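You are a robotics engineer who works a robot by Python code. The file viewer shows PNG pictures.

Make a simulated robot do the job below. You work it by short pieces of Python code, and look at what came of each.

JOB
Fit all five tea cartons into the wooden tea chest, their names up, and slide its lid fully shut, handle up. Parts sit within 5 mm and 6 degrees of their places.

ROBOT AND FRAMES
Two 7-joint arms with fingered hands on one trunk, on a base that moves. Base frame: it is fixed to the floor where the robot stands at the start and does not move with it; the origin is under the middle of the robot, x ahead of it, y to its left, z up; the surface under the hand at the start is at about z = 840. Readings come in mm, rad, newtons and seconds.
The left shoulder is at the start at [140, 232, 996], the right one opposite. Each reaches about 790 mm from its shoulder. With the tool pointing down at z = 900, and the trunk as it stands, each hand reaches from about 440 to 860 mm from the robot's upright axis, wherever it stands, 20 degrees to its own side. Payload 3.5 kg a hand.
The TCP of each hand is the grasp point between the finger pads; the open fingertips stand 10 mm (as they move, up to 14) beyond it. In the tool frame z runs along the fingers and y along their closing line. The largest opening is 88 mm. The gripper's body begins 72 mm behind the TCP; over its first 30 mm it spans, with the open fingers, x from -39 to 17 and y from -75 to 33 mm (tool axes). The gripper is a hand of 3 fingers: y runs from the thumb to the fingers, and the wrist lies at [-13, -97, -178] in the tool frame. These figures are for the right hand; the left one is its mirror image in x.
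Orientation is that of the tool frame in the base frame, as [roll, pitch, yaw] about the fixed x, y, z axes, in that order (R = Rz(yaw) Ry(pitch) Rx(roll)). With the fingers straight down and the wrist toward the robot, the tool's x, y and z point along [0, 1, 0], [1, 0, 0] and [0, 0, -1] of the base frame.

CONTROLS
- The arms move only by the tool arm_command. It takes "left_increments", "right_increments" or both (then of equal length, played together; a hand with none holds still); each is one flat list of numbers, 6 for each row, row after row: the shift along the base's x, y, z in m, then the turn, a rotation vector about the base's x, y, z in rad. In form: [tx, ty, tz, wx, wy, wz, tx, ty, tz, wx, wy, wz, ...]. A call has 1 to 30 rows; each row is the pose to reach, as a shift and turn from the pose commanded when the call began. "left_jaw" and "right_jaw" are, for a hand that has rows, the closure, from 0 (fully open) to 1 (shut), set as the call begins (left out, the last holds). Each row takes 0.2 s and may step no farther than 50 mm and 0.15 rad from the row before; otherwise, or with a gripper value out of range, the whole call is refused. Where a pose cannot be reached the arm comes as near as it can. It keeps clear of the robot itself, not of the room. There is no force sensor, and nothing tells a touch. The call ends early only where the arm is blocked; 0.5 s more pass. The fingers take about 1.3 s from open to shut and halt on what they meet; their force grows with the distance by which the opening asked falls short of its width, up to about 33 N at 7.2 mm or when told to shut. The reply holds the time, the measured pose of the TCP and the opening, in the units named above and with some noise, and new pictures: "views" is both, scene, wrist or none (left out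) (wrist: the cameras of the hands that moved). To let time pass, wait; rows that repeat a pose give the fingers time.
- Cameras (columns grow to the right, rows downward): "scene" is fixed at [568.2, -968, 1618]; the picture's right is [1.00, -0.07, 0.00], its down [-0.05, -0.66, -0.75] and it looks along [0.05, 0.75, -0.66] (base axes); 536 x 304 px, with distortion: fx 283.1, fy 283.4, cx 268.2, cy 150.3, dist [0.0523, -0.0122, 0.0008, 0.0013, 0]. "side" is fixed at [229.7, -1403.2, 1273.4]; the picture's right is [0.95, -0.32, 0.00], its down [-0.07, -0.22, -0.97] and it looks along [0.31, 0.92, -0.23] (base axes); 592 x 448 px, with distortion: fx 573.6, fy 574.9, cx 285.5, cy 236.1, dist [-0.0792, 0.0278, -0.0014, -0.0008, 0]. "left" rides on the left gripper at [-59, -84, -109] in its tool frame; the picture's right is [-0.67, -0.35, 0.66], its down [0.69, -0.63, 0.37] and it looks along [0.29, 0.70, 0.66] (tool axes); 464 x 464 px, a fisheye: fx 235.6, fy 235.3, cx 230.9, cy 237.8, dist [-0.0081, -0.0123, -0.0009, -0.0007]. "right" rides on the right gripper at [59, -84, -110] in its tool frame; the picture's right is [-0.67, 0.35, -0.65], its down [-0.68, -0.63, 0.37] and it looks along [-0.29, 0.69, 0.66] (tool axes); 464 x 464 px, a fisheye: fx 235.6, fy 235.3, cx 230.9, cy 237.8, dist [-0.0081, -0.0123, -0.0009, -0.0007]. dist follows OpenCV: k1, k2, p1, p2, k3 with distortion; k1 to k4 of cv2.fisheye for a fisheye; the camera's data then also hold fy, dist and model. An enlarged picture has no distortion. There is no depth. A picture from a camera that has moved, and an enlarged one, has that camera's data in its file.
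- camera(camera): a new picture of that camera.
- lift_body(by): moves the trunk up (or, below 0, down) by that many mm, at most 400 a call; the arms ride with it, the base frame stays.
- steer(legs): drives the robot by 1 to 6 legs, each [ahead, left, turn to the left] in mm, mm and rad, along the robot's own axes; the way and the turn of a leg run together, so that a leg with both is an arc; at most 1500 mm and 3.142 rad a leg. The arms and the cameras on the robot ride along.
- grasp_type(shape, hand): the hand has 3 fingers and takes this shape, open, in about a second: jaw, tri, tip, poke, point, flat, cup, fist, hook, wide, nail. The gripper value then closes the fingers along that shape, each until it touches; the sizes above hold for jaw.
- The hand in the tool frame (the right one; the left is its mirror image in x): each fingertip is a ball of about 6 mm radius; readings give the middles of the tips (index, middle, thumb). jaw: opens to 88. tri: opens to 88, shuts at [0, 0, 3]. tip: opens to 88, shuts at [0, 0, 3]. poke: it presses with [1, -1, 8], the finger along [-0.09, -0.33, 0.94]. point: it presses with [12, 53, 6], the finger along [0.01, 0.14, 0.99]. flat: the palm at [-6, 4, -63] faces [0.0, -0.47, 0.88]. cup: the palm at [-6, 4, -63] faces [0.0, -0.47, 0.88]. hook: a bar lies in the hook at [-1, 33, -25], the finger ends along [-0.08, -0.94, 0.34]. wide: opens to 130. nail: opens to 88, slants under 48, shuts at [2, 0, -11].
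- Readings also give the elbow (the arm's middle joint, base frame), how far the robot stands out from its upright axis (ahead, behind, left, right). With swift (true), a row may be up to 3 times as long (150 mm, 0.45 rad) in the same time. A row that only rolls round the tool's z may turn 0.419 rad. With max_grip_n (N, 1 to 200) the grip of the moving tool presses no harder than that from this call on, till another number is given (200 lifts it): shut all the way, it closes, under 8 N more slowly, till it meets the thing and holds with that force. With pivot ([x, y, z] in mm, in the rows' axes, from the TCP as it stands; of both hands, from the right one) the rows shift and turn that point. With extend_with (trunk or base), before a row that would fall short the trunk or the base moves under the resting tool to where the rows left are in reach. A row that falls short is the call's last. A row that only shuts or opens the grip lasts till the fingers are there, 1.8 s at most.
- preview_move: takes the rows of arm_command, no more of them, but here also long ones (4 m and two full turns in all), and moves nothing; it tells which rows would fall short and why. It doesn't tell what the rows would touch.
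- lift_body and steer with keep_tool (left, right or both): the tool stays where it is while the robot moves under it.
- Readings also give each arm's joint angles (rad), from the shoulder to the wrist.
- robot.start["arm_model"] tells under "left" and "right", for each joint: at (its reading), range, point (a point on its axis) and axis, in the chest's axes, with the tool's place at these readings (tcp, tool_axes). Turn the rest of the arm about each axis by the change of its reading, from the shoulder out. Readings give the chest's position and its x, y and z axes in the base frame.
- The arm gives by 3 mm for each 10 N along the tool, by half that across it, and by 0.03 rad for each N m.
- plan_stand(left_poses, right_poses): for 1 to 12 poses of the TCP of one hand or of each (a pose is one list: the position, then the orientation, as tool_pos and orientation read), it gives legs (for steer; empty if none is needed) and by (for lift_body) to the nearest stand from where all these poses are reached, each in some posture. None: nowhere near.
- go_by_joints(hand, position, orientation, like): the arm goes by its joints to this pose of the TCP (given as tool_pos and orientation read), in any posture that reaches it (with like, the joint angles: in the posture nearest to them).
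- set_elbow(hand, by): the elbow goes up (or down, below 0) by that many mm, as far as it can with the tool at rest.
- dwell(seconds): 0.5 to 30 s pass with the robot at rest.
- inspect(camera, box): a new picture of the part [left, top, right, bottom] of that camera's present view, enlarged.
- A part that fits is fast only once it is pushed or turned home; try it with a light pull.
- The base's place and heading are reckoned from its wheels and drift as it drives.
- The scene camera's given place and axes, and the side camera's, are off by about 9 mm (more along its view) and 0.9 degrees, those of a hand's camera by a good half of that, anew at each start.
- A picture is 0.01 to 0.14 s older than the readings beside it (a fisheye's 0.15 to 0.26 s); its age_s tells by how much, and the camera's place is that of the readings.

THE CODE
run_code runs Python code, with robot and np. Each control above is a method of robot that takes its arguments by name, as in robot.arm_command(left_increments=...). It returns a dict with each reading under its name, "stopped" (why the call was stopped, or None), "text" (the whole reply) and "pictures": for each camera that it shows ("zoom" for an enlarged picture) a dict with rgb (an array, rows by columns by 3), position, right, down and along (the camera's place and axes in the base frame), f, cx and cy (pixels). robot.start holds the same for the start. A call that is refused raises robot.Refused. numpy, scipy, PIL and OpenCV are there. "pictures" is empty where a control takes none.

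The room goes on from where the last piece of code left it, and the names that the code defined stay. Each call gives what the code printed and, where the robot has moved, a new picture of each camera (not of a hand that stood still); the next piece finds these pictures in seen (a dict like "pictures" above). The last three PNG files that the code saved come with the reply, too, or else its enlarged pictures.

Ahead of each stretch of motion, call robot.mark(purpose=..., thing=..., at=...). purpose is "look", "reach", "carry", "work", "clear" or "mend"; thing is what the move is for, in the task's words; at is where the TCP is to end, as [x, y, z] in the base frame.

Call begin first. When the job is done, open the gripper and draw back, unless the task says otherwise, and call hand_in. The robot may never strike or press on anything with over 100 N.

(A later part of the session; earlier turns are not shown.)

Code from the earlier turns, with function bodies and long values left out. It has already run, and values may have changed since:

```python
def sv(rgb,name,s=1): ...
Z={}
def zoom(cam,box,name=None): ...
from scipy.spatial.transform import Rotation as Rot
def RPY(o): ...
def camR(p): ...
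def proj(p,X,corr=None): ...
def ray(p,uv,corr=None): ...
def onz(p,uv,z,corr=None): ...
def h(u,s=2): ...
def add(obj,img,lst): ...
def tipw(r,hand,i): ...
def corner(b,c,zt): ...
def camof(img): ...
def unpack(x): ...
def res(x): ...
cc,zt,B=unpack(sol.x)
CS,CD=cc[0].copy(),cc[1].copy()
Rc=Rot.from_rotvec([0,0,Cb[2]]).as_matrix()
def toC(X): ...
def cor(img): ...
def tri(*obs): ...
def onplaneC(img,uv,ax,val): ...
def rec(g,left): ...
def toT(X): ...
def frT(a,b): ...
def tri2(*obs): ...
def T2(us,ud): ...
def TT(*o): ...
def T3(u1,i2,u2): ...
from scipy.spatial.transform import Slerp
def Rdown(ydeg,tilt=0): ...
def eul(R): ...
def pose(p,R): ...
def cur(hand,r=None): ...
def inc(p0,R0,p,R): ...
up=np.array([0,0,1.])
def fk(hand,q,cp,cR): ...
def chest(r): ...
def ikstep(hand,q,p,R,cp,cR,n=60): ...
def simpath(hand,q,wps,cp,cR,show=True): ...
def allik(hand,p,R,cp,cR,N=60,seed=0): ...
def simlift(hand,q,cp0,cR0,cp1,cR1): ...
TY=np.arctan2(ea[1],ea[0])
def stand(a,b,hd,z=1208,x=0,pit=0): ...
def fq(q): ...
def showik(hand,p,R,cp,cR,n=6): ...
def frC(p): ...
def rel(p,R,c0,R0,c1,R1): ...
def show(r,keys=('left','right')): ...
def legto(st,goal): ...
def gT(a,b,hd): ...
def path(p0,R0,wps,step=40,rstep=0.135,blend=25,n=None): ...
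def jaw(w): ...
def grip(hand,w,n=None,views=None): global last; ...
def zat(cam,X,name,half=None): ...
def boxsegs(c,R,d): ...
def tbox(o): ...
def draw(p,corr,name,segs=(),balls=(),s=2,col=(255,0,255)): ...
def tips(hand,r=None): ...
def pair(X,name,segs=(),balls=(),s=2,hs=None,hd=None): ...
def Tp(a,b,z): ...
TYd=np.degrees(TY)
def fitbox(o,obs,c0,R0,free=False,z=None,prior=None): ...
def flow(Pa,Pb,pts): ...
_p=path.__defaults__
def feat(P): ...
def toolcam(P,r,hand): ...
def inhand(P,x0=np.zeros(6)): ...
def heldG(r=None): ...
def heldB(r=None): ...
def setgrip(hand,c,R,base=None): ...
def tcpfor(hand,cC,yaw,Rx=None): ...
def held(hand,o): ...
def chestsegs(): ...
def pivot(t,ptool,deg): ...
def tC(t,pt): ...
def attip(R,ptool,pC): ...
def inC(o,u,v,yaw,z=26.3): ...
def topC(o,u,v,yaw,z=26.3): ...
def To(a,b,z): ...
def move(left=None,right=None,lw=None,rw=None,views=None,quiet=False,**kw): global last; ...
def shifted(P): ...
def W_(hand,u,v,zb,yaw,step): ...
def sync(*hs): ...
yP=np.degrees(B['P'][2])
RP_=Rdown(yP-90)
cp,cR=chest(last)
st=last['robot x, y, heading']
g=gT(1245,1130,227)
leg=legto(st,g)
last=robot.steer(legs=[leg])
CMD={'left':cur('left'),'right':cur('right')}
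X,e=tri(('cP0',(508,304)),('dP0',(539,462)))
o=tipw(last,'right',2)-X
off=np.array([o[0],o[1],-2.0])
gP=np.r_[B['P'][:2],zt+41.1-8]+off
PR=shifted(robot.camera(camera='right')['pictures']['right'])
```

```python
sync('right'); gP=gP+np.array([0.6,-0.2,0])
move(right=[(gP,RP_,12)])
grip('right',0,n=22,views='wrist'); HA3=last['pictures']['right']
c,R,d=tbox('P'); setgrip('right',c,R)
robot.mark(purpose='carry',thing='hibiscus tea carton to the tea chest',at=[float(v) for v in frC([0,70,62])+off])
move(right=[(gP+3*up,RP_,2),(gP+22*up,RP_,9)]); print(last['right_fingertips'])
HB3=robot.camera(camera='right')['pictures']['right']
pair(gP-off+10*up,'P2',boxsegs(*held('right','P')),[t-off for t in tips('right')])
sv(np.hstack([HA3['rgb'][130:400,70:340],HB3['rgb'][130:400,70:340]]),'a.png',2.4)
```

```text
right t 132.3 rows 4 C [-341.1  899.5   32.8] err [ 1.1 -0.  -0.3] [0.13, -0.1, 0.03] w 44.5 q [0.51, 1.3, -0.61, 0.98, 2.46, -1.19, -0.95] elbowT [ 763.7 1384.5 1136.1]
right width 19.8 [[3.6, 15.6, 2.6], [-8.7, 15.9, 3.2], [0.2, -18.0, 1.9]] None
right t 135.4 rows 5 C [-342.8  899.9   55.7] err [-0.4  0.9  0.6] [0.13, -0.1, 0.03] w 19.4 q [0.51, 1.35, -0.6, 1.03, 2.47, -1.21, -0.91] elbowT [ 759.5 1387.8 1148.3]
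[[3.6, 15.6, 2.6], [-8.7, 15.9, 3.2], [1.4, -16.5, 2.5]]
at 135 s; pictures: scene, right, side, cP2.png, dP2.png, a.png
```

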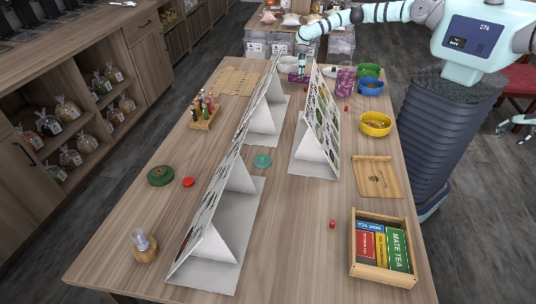

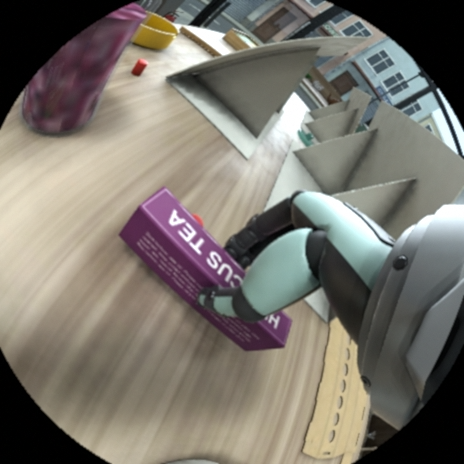

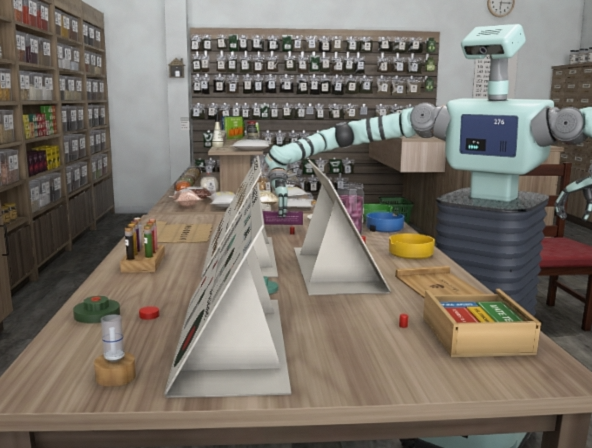

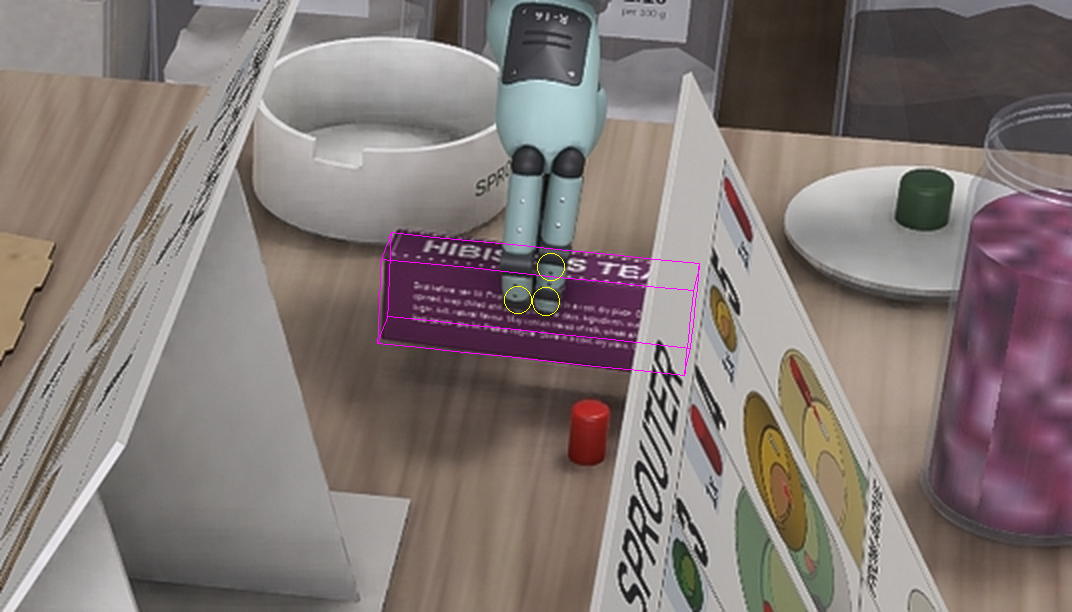

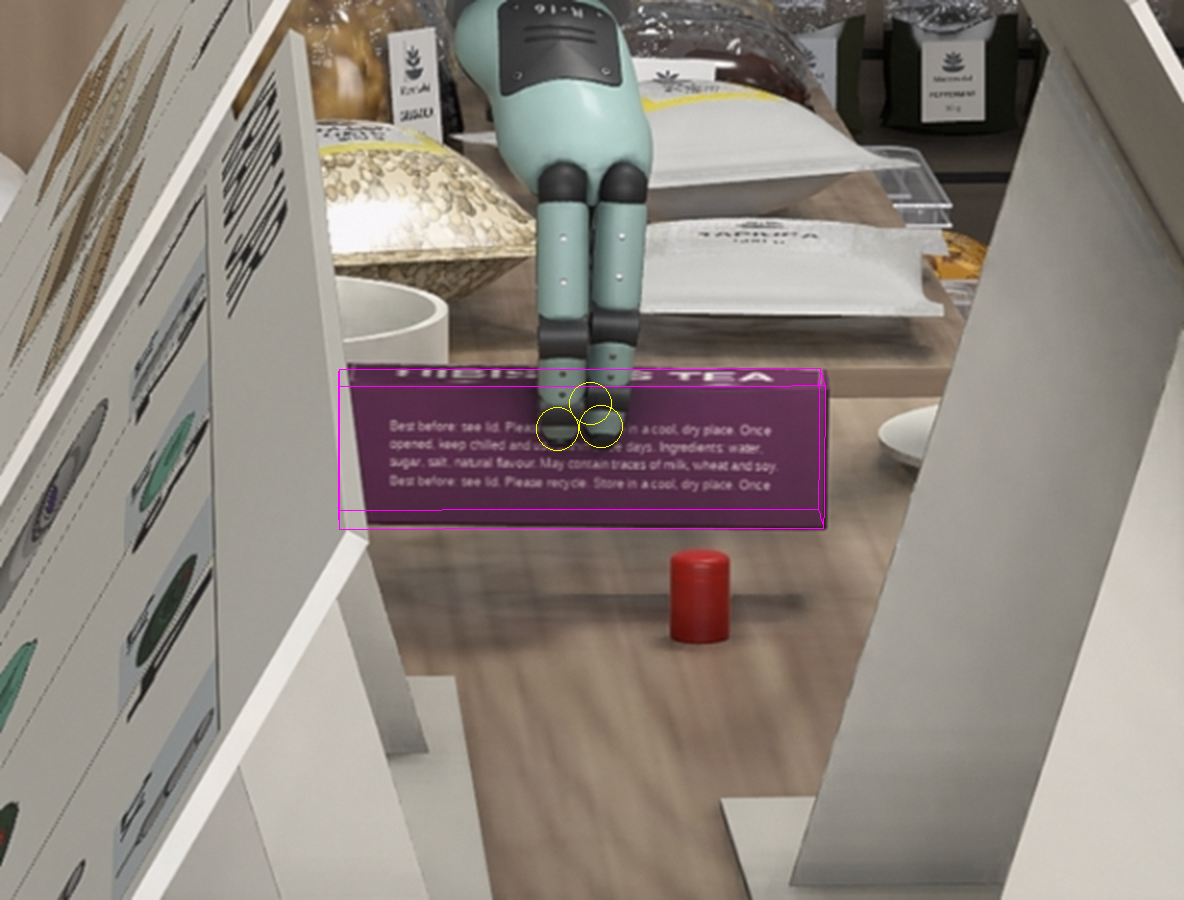

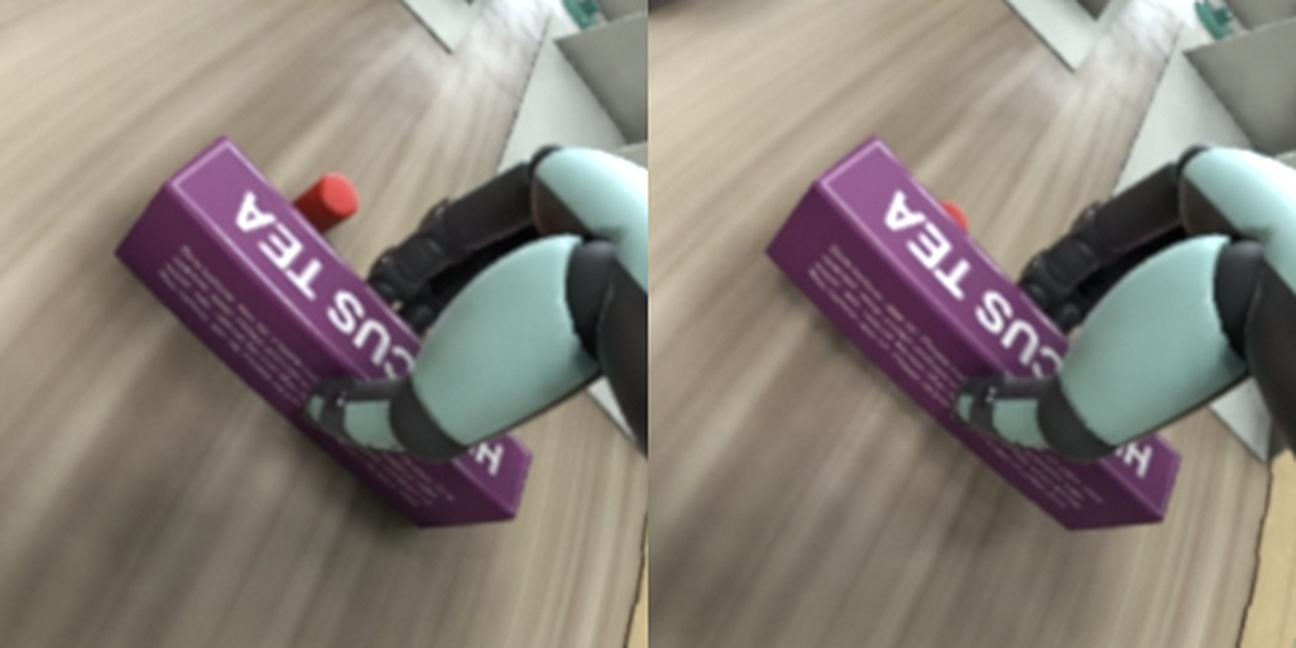

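```python
p,Rt=CMD['right']
path.__defaults__=(40,0.10,25,None)
move(right=[(To(530,1150,1060),Rt,28),(To(620,1110,1088),Rdown(TYd+282),30),(To(815,985,1085),Rdown(TYd+315),32)])
path.__defaults__=_p
HC3=robot.camera(camera='right')['pictures']['right']; PP=[(178,220),(195,240),(215,262),(273,322)]
print(flow(HB3,HC3,PP),last['right_grip_width'])
assert last['right_grip_width']>15
st=last['robot x, y, heading']; g=gT(1228,320,180); g[:2]+=off[:2]
last=robot.steer(legs=[legto(st,g)]); show(last); print(toT(np.array(last['robot x, y, heading'][:2])-off[:2]),np.degrees(last['robot x, y, heading'][2]-TY))
CMD={'left':cur('left'),'right':cur('right')}
HD3=robot.camera(camera='right')['pictures']['right']; print(flow(HB3,HD3,PP))
pair(held('right','P')[0],'P3',[],hs=52,hd=58)
```

```text
right t 139.5 rows 18 C [-39.6 745.8 240.6] err [ 0.9 -1.4 -1.1] [0.3, 0.24, 0.12] w 19.3 q [0.93, 1.42, -0.61, 2.05, 2.48, -1.47, -0.29] elbowT [ 740.5 1353.  1216. ]
[(-2.6, 5.0, 0.95), (-0.8, 4.0, 0.96), (0.4, 2.4, 0.95), (1.8, -3.2, 0.52)] 19.3
t 144.4 stopped None base [1308.9, -550.1, 2.892] chest [1315.1, -552.1, 1207.3] [-0.965, 0.249, -0.081] out [447.0, 264.0, 605.0, 578.0] [-283.0, 171.0]
  left [897.6, -787.2, 982.7] [-3.14, -0.002, 2.959] w 37.4 q [0.31, 1.69, -0.45, 2.02, 2.54, -1.2, -0.93] elbowT [1144.6 -174.2 1234.7]
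  right [996.0, -239.6, 1084.4] [-3.137, -0.001, -0.298] w 18.3 q [0.93, 1.42, -0.61, 2.05, 2.48, -1.47, -0.29] elbowT [1047.6  874.7 1216.6]
[1227.7  336.5] 180.3336749778175
[(-3.0, 3.8, 0.96), (-1.6, 3.0, 0.97), (-0.6, 1.8, 0.97), (1.0, -3.2, 0.83)]
at 144 s; pictures: scene, right, left, side, cP3.png, dP3.png
```

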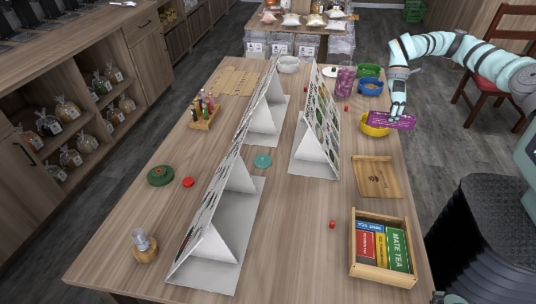

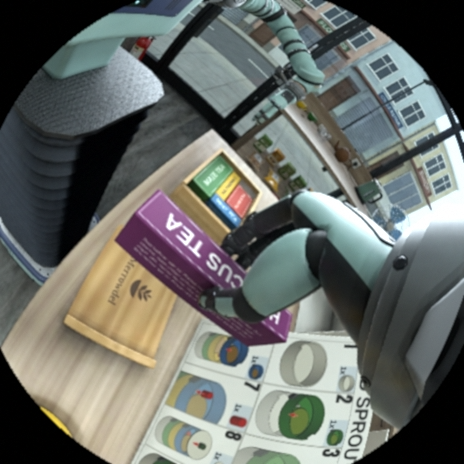

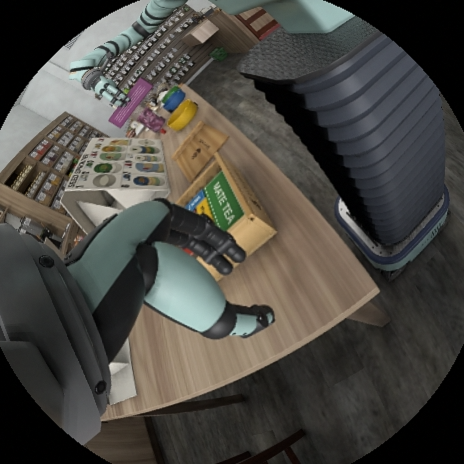

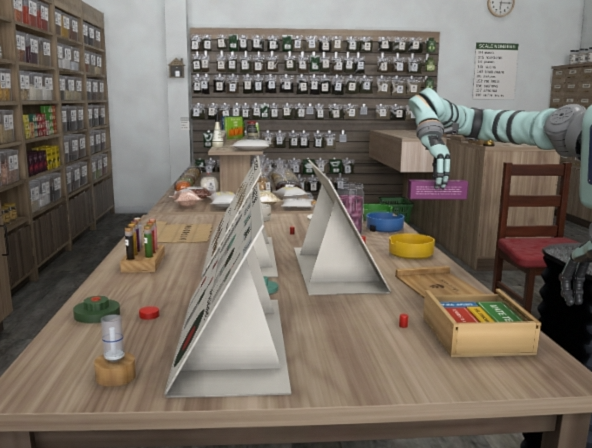

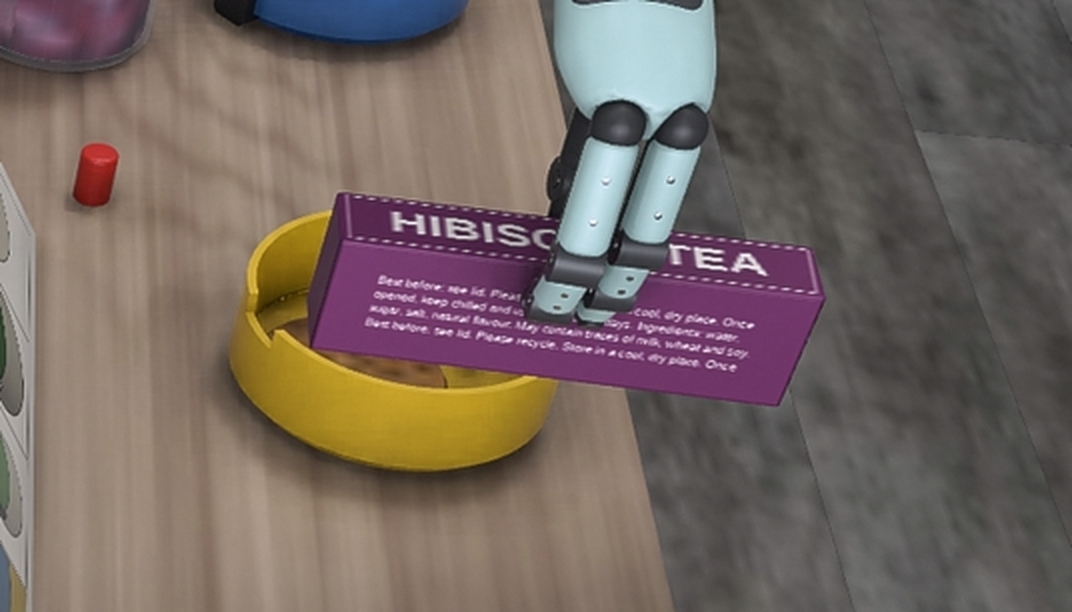

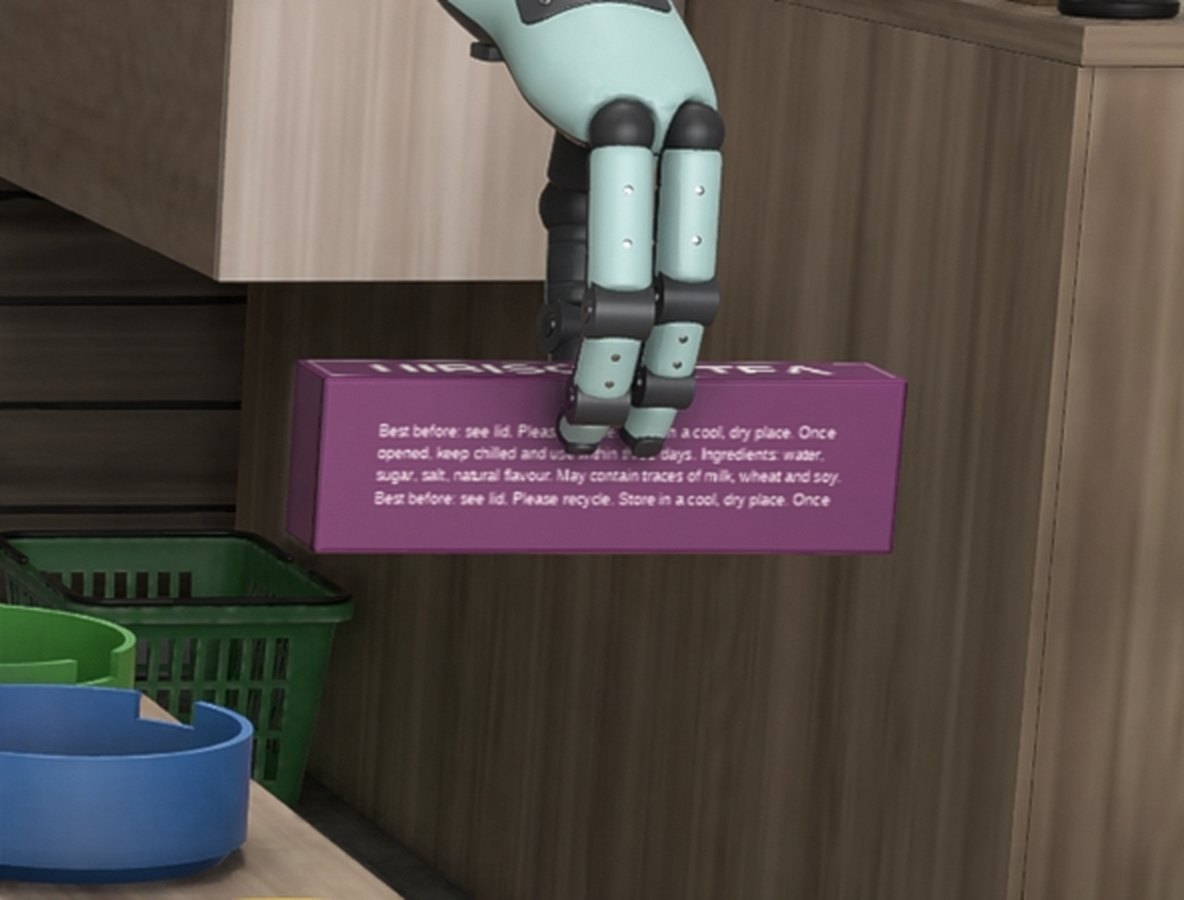

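```python
c,R,_=held('right','P')
cp_,Rp_=fitbox('P',{'cP3':[((-1,1,1),(338,192)),((1,1,1),(812,246)),((1,-1,1),(825,297)),((-1,-1,1),(342,242)),((-1,-1,0),(312,347)),((1,-1,0),(779,406))],
 'dP3':[((-1,1,1),(298,360)),((1,1,1),(864,362)),((1,-1,1),(908,380)),((-1,-1,1),(326,378)),((-1,-1,0),(314,553)),((1,-1,0),(891,553)),((-1,1,0),(286,532))]},c,R,free=True)
print(cp_-c); off=off-(cp_-c)*[1,1,0]; print(off)
setgrip('right',cp_,Rp_,CMD['right'])
robot.mark(purpose='carry',thing='hibiscus tea carton into the tea chest',at=[float(v) for v in tcpfor('right',[0,70,50],0)[0]])
move(right=[W_('right',0,85,105,0,32),W_('right',0,70,65,0,14)])
pair(frC([0,65,70]),'P4',[],hs=48,hd=55)
```

```text
P fit rms 0.70 max 2.32 c [ 995.2 -255.1 1071.8] C [  7.1 330.6 228.5] rot in C [1.34, 0.49, 1.37]
[ 7.2  8.2 -2.5]
[-1.  15.6 -2. ]
right t 147.5 rows 13 C [ 1.9 70.4 98.4] err [ 0.2 -0.3 -1.7] [0.4, 0.13, 0.04] w 18.5 q [1.09, 0.59, -1.05, 1.83, 1.64, -1.23, 0.15] elbowT [ 920.7  696.5 1094.1]
at 147 s; pictures: scene, right, side, cP4.png, dP4.png
```

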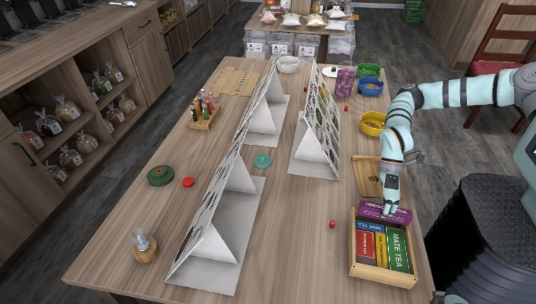

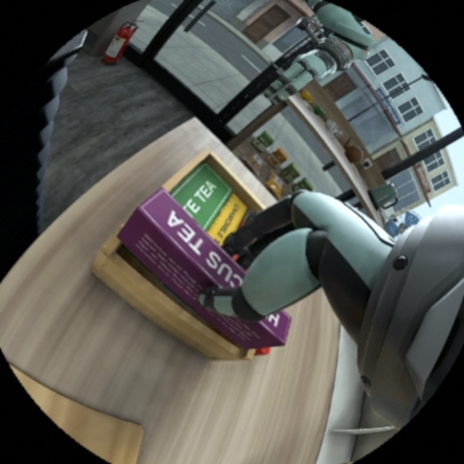

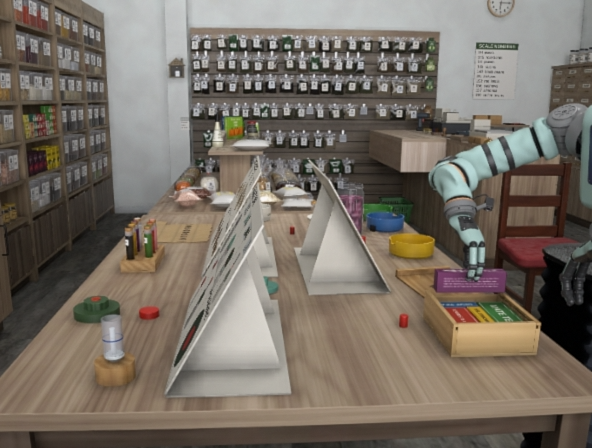

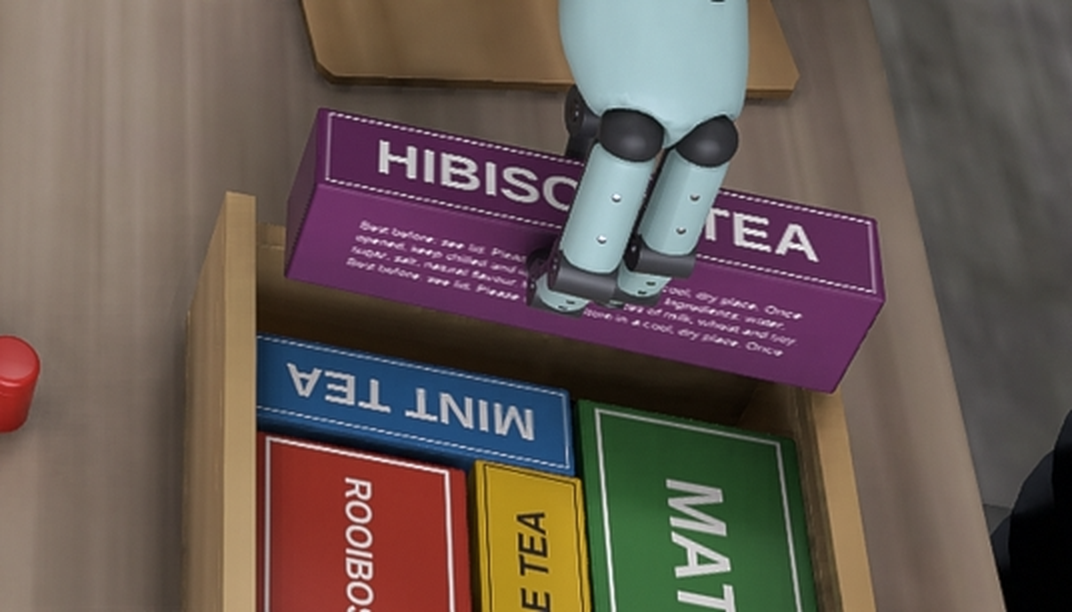

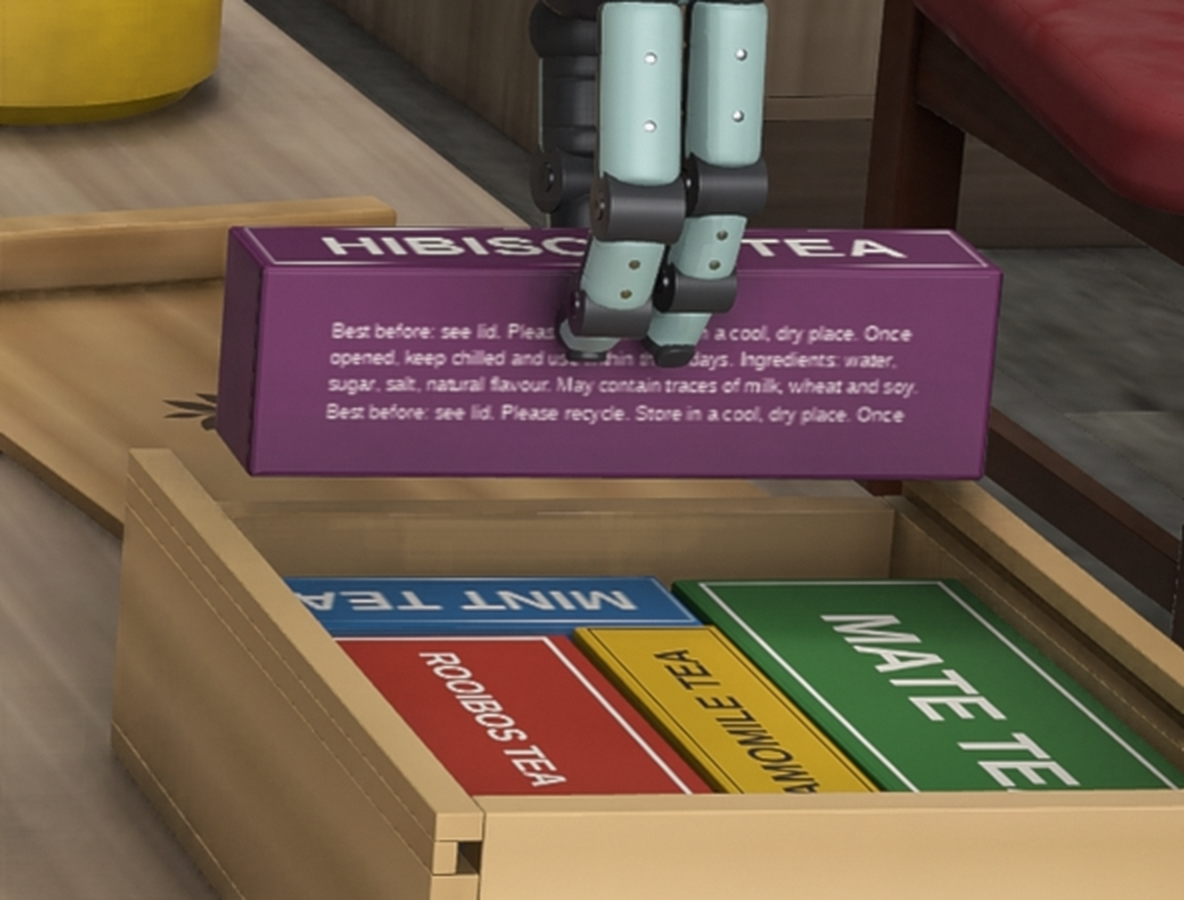

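```python
c,R,_=held('right','P'); print('pred',toC(c))
cp_,Rp_=fitbox('P',{'cP4':[((-1,1,1),(319,107)),((1,1,1),(878,219)),((1,-1,1),(886,302)),((-1,-1,1),(318,185)),((-1,-1,0),(284,276)),((1,-1,0),(835,394))],
 'dP4':[((-1,1,1),(229,227)),((1,1,1),(954,229)),((1,-1,1),(1003,269)),((-1,-1,1),(265,267)),((-1,-1,0),(251,476)),((1,-1,0),(982,480)),((-1,1,0),(215,428))]},c,R,free=True)
print('rail corners',toC(tri(('cP4',(227,191)),('dP4',(130,450)))[0]),toC(tri(('cP4',(255,195)),('dP4',(169,449)))[0]))
print('B far',toC(onz(Z['cP4'],h((257,334)),zt+46.8,CS)),toC(tri(('cP4',(569,389)),('dP4',(655,576)))[0]),'G',toC(tri(('cP4',(580,399)),('dP4',(672,581)))[0]),toC(tri(('cP4',(793,437)),('dP4',(957,579)))[0]))
print('low wall',toC(onz(Z['cP4'],h((257,243)),zt+50.3,CS)),toC(onz(Z['cP4'],h((257,224)),zt+50.3,CS)),toC(onz(Z['cY6'],h((772,96)),zt+50.3,CS)))
print('right rail inner',toC(onz(Z['cP4'],h((808,400)),zt+61,CS)),toC(onz(Z['cP4'],h((835,600)),zt+61,CS)),'left',toC(onz(Z['cP4'],h((256,400)),zt+61,CS)))
```

```text
pred [ 0.2 69.8 83.8]
P fit rms 0.64 max 1.11 c [ 920.3 -502.5  929.6] C [ 5.4 72.1 86.4] rot in C [0.9, -0.05, -2.4]
rail corners [-77.9  92.2  60.6] [-70.4  92.4  60.7]
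B far [-67.2  56.9  46.8] [13.1 57.2 46.9] G [15.6 54.8 46.7] [69.3 54.7 46.7]
low wall [-67.9  84.4  50.3] [-67.9  90.9  50.3] [69.7 83.9 50.3]
right rail inner [68.7 56.6 61. ] [68.1 -1.6 61. ] left [-70.1  25.7  61. ]
at 147 s; pictures: none, as the robot has not moved
```

```python
off=off-(cp_-c)*[1,1,0]; print(off)
setgrip('right',cp_,Rp_,CMD['right'])
move(right=[W_('right',-0.1,69.2,63,0,3)])
pair(frC([0,65,70]),'P5',inC('P',-0.1,69.2,0,83.5),hs=48,hd=55)
```

```text
[-6.6 14.9 -2. ]
right t 149.6 rows 4 C [ 0.1 71.3 97.1] err [-0.9  1.3 -0.1] [-0.09, -0.01, -0.08] w 18.4 q [1.06, 0.57, -1.02, 1.78, 1.68, -1.24, 0.04] elbowT [ 921.5  689.3 1083.8]
at 150 s; pictures: scene, right, side, cP5.png, dP5.png
```

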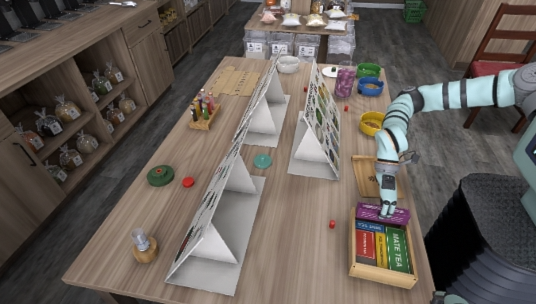

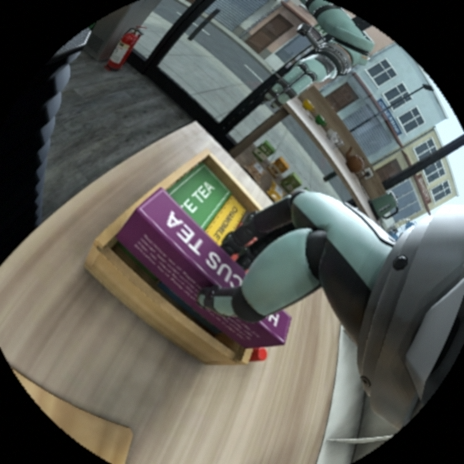

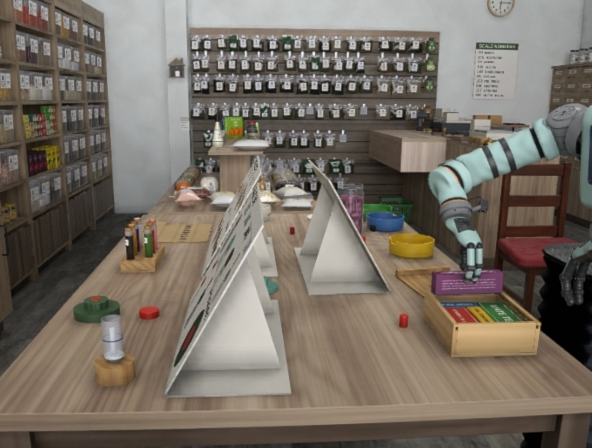

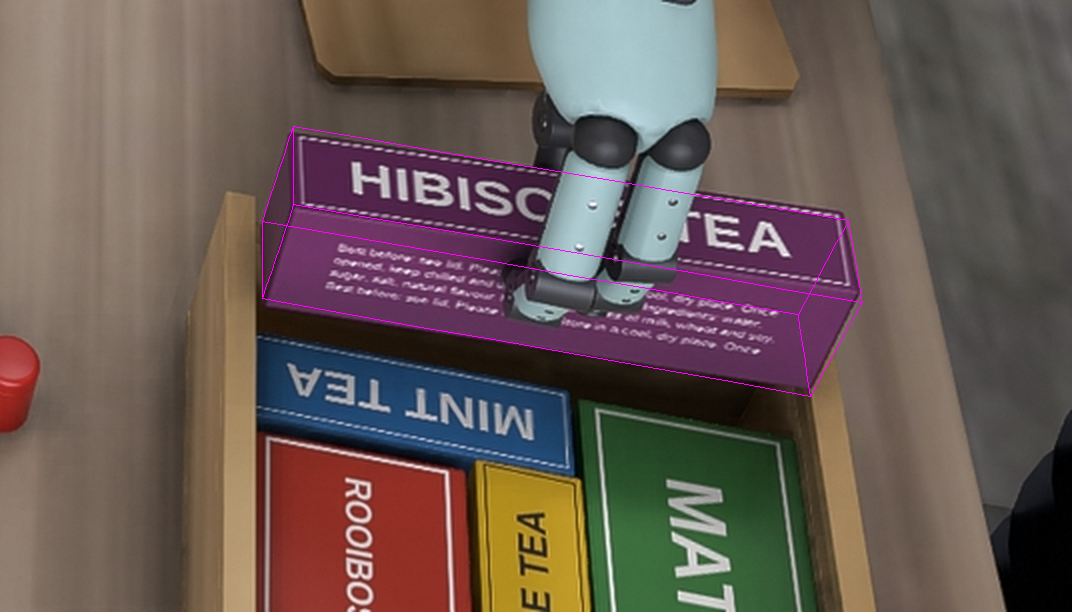

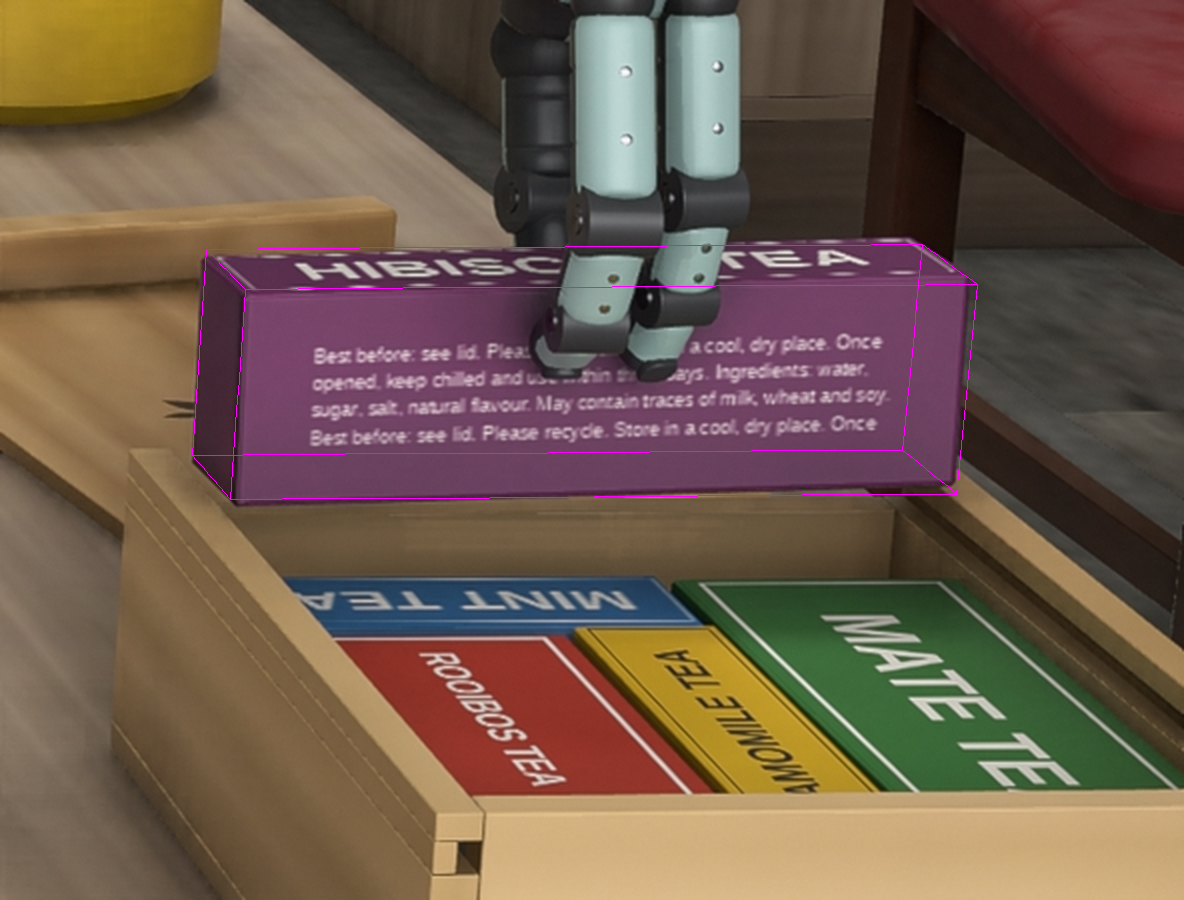

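```python
c,R,_=held('right','P')
cp_,Rp_=fitbox('P',{'cP5':[((-1,1,1),(294,131)),((1,1,1),(846,211)),((1,-1,1),(860,294)),((-1,-1,1),(294,209)),((-1,-1,0),(265,304)),((1,-1,0),(810,391))],
 'dP5':[((-1,1,1),(204,254)),((1,1,1),(916,237)),((1,-1,1),(972,277)),((-1,-1,1),(246,296)),((-1,-1,0),(235,505)),((1,-1,0),(957,487)),((-1,1,0),(192,459))]},c,R,free=True)
Rmid=Slerp([0,1],Rot.from_matrix([Rc,Rp_]))(0.6).as_matrix()
setgrip('right',cp_,Rmid,CMD['right'])
move(right=[W_('right',-0.1,68.6,57,0,3),W_('right',-0.1,68.6,49.3,0,3)])
pair(frC([0,65,62]),'P6',inC('P',-0.1,68.6,0,69.8),hs=48,hd=55)
```

```text
P fit rms 0.64 max 1.66 c [ 914.3 -503.2  926.8] C [-0.2 69.7 83.5] rot in C [-0.01, -0.64, 1.14]
right t 151.2 rows 6 C [-0.2 68.6 81.3] err [-1.7 -0.1 -2.2] [-0.05, -0.07, 0.03] w 18.4 q [1.04, 0.56, -1.03, 1.77, 1.63, -1.21, 0.04] elbowT [ 923.9  690.8 1077.3]
at 151 s; pictures: scene, right, side, cP6.png, dP6.png
```

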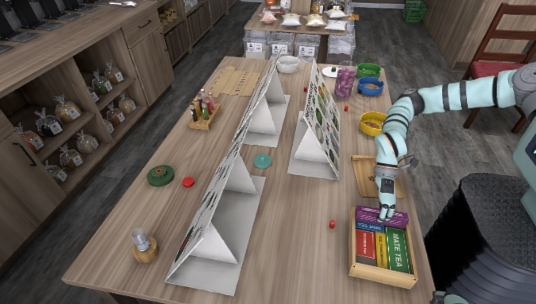

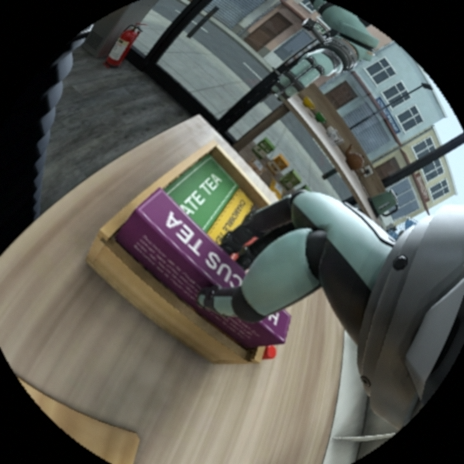

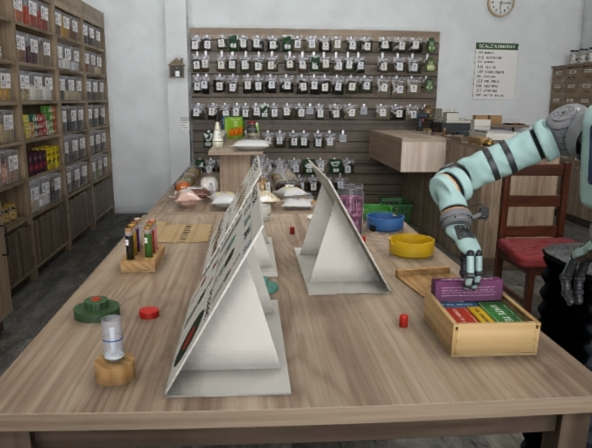

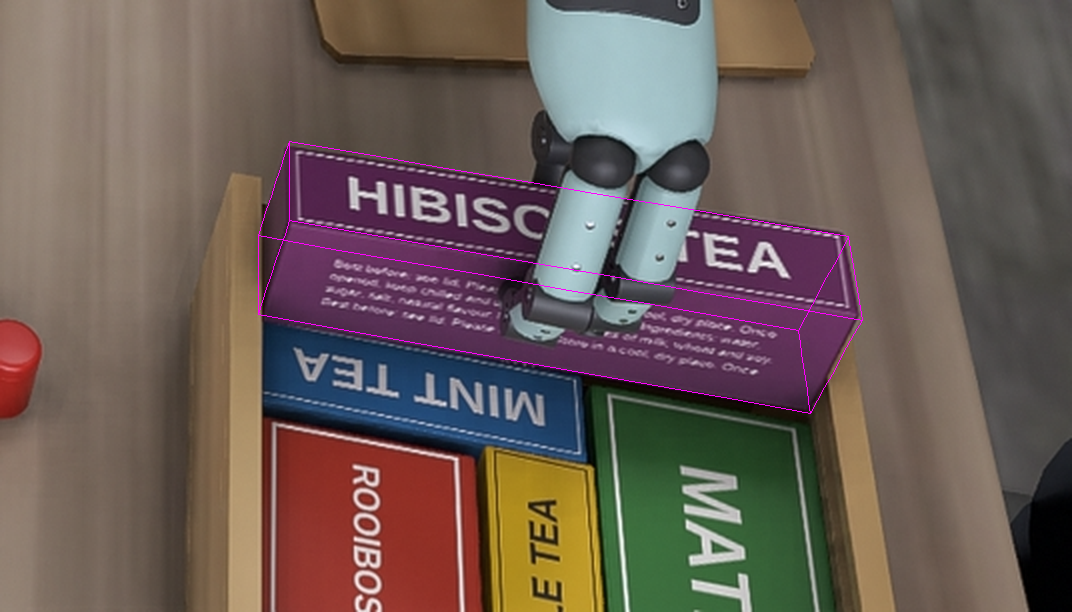

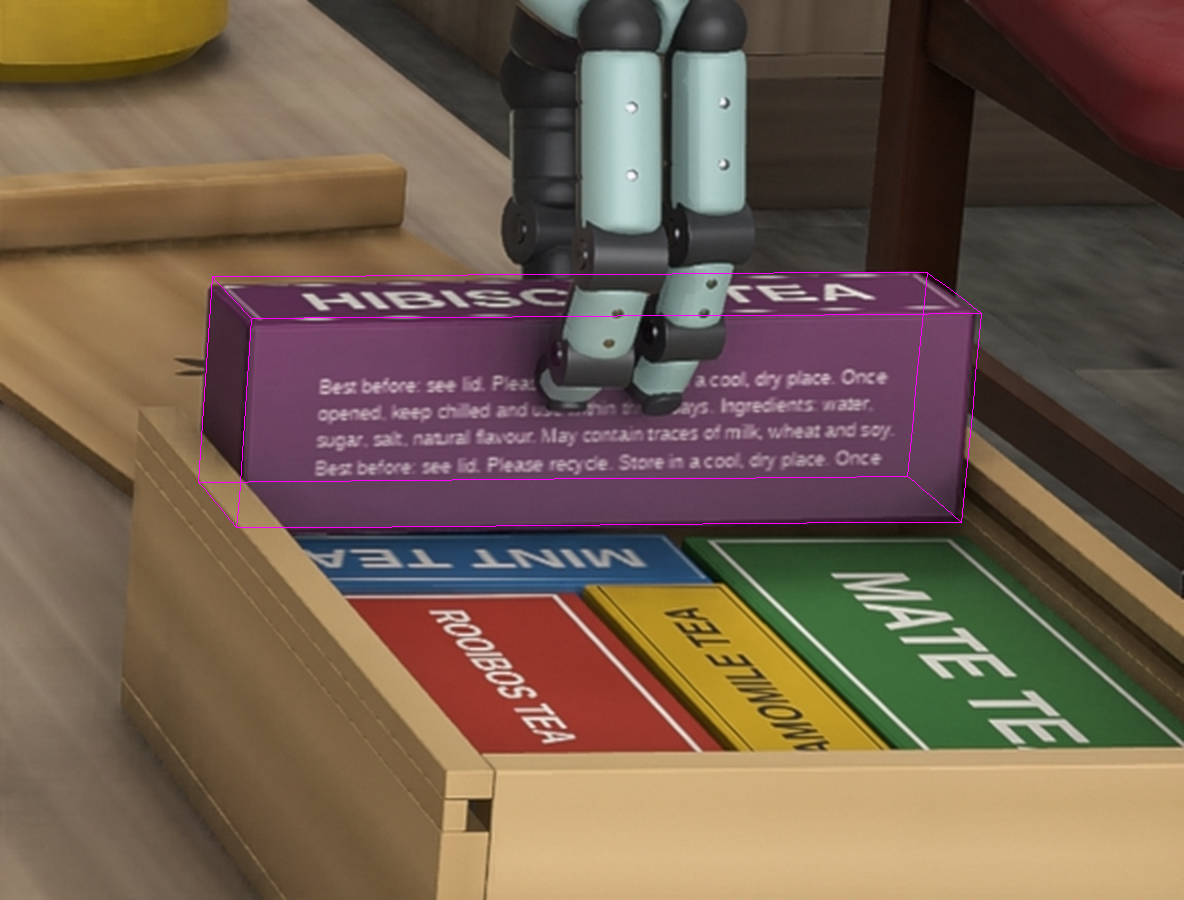

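```python
c,R,_=held('right','P')
cp_,Rp_=fitbox('P',{'cP6':[((-1,1,1),(288,145)),((1,1,1),(845,232)),((1,-1,1),(858,315)),((-1,-1,1),(288,224)),((1,-1,0),(809,410))],
 'dP6':[((-1,1,1),(209,283)),((1,1,1),(922,273)),((1,-1,1),(977,313)),((-1,-1,1),(250,324)),((1,-1,0),(962,522))]},c,R,free=True)
setgrip('right',cp_,Rp_,CMD['right'])
move(right=[W_('right',-0.1,71.3,48.5,0,1.3),W_('right',-0.1,71.3,41,0,2.2)])
pair(frC([0,65,62]),'P7',inC('P',-0.1,71.3,0,61.5),hs=48,hd=55)
```

```text
P fit rms 0.50 max 1.32 c [ 914.  -503.8  912.2] C [-0.3 69.1 69. ] rot in C [-0.7, -0.32, 0.67]
right t 152.7 rows 6 C [ 0.2 70.7 74.6] err [-1.5 -0.1 -1.4] [0.02, -0.02, -0.1] w 18.4 q [1.03, 0.56, -1.05, 1.77, 1.6, -1.21, 0.05] elbowT [ 927.2  691.8 1075. ]
at 153 s; pictures: scene, right, side, cP7.png, dP7.png
```

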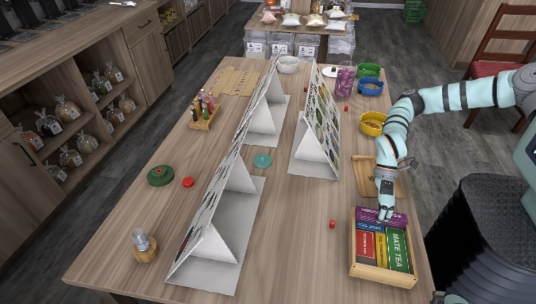

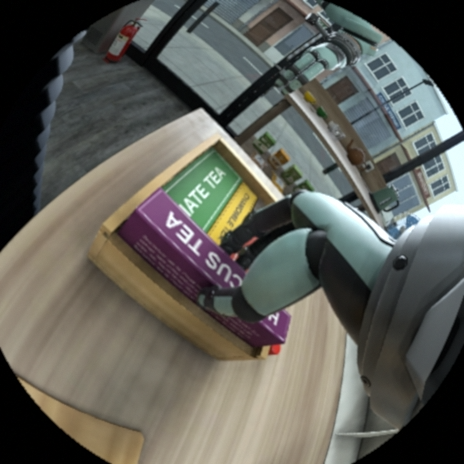

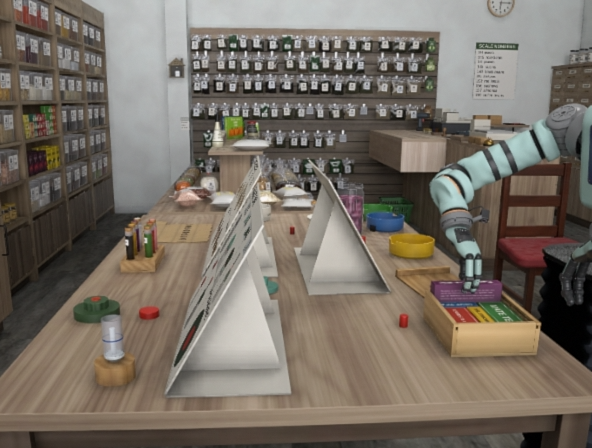

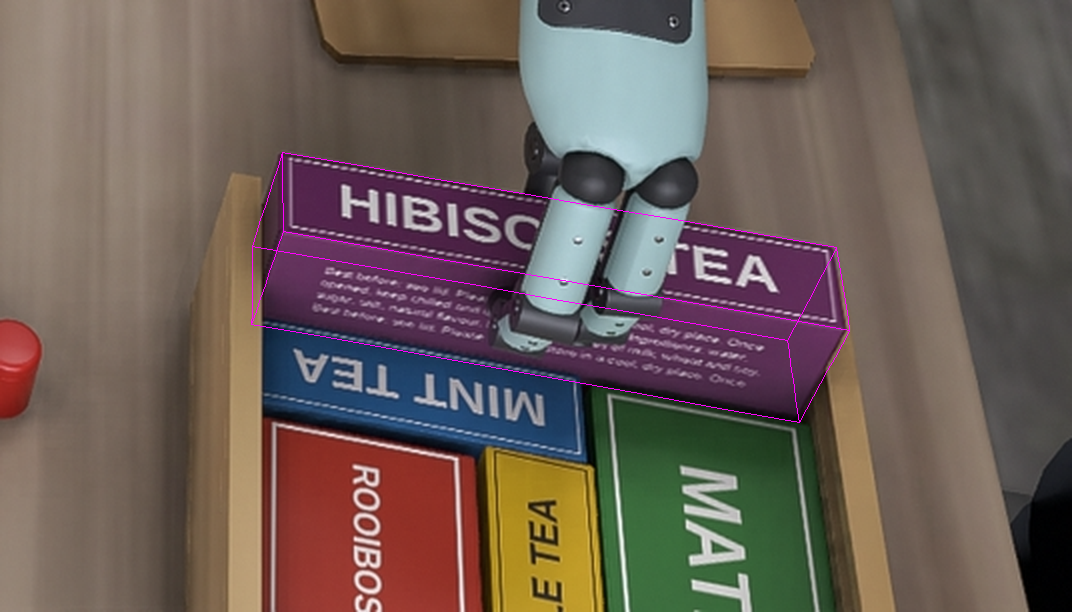

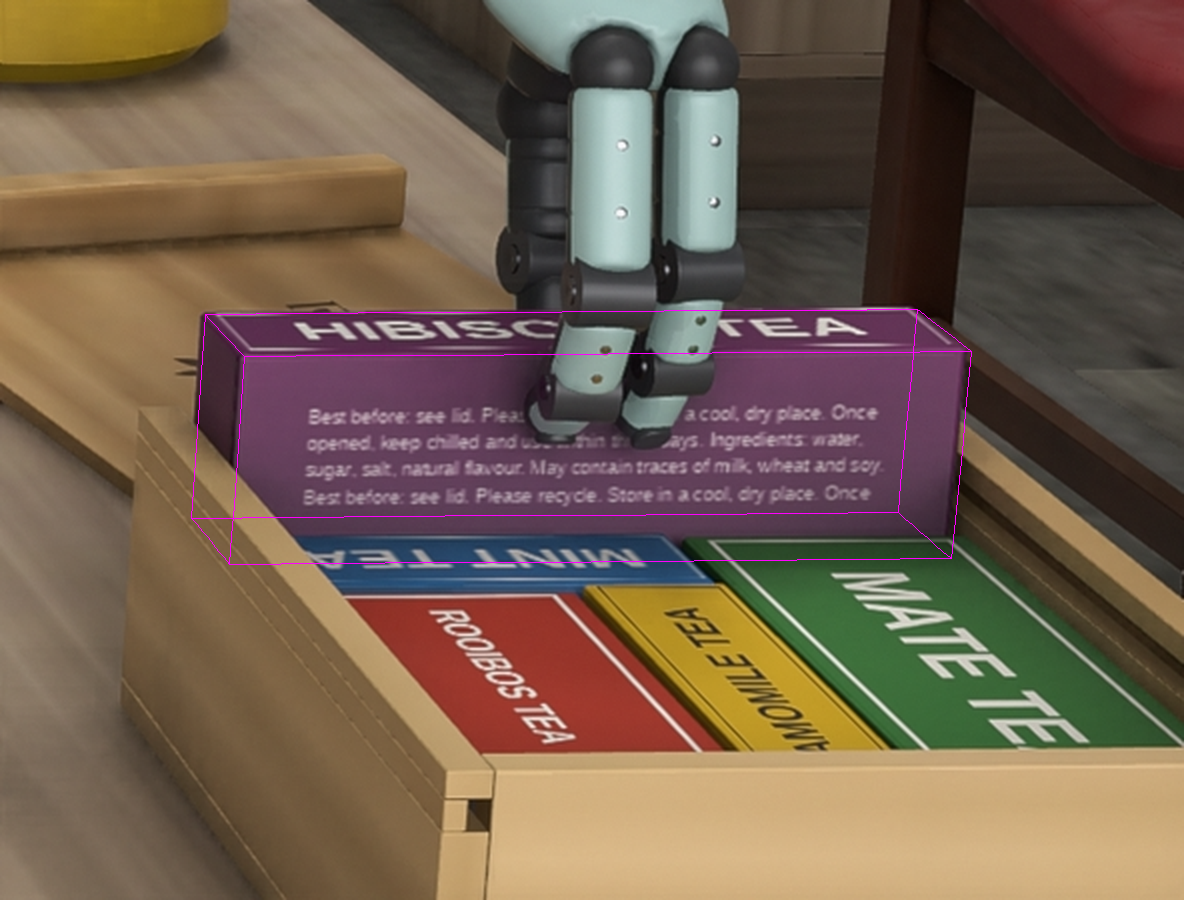

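```python
move(right=[W_('right',0.1,70.5,28.5,0,4)]); print([toC(t-off) for t in tips('right')])
robot.mark(purpose='clear',thing='hibiscus tea carton',at=[float(v) for v in CMD['right'][0]+30*up])
grip('right',38)
pair(frC([0,55,52]),'P8',topC('P',0,70.5,0),hs=48,hd=55)
```

```text
right t 154.0 rows 5 C [ 1.4 70.9 61.7] err [-0.3  0.5 -1.8] [-0.03, 0.0, -0.1] w 18.2 q [1.01, 0.55, -1.06, 1.75, 1.58, -1.19, 0.03] elbowT [ 929.4  688.  1065.9]
[array([ 6.9, 56. , 58.8]), array([-8.6, 54.7, 59.3]), array([ 3.4, 88.5, 58.8])]
right width 37.2 [[5.1, 24.8, 2.6], [-9.6, 24.9, 2.9], [-0.3, -26.7, 3.6]] None
at 155 s; pictures: scene, right, side, cP8.png, dP8.png
```

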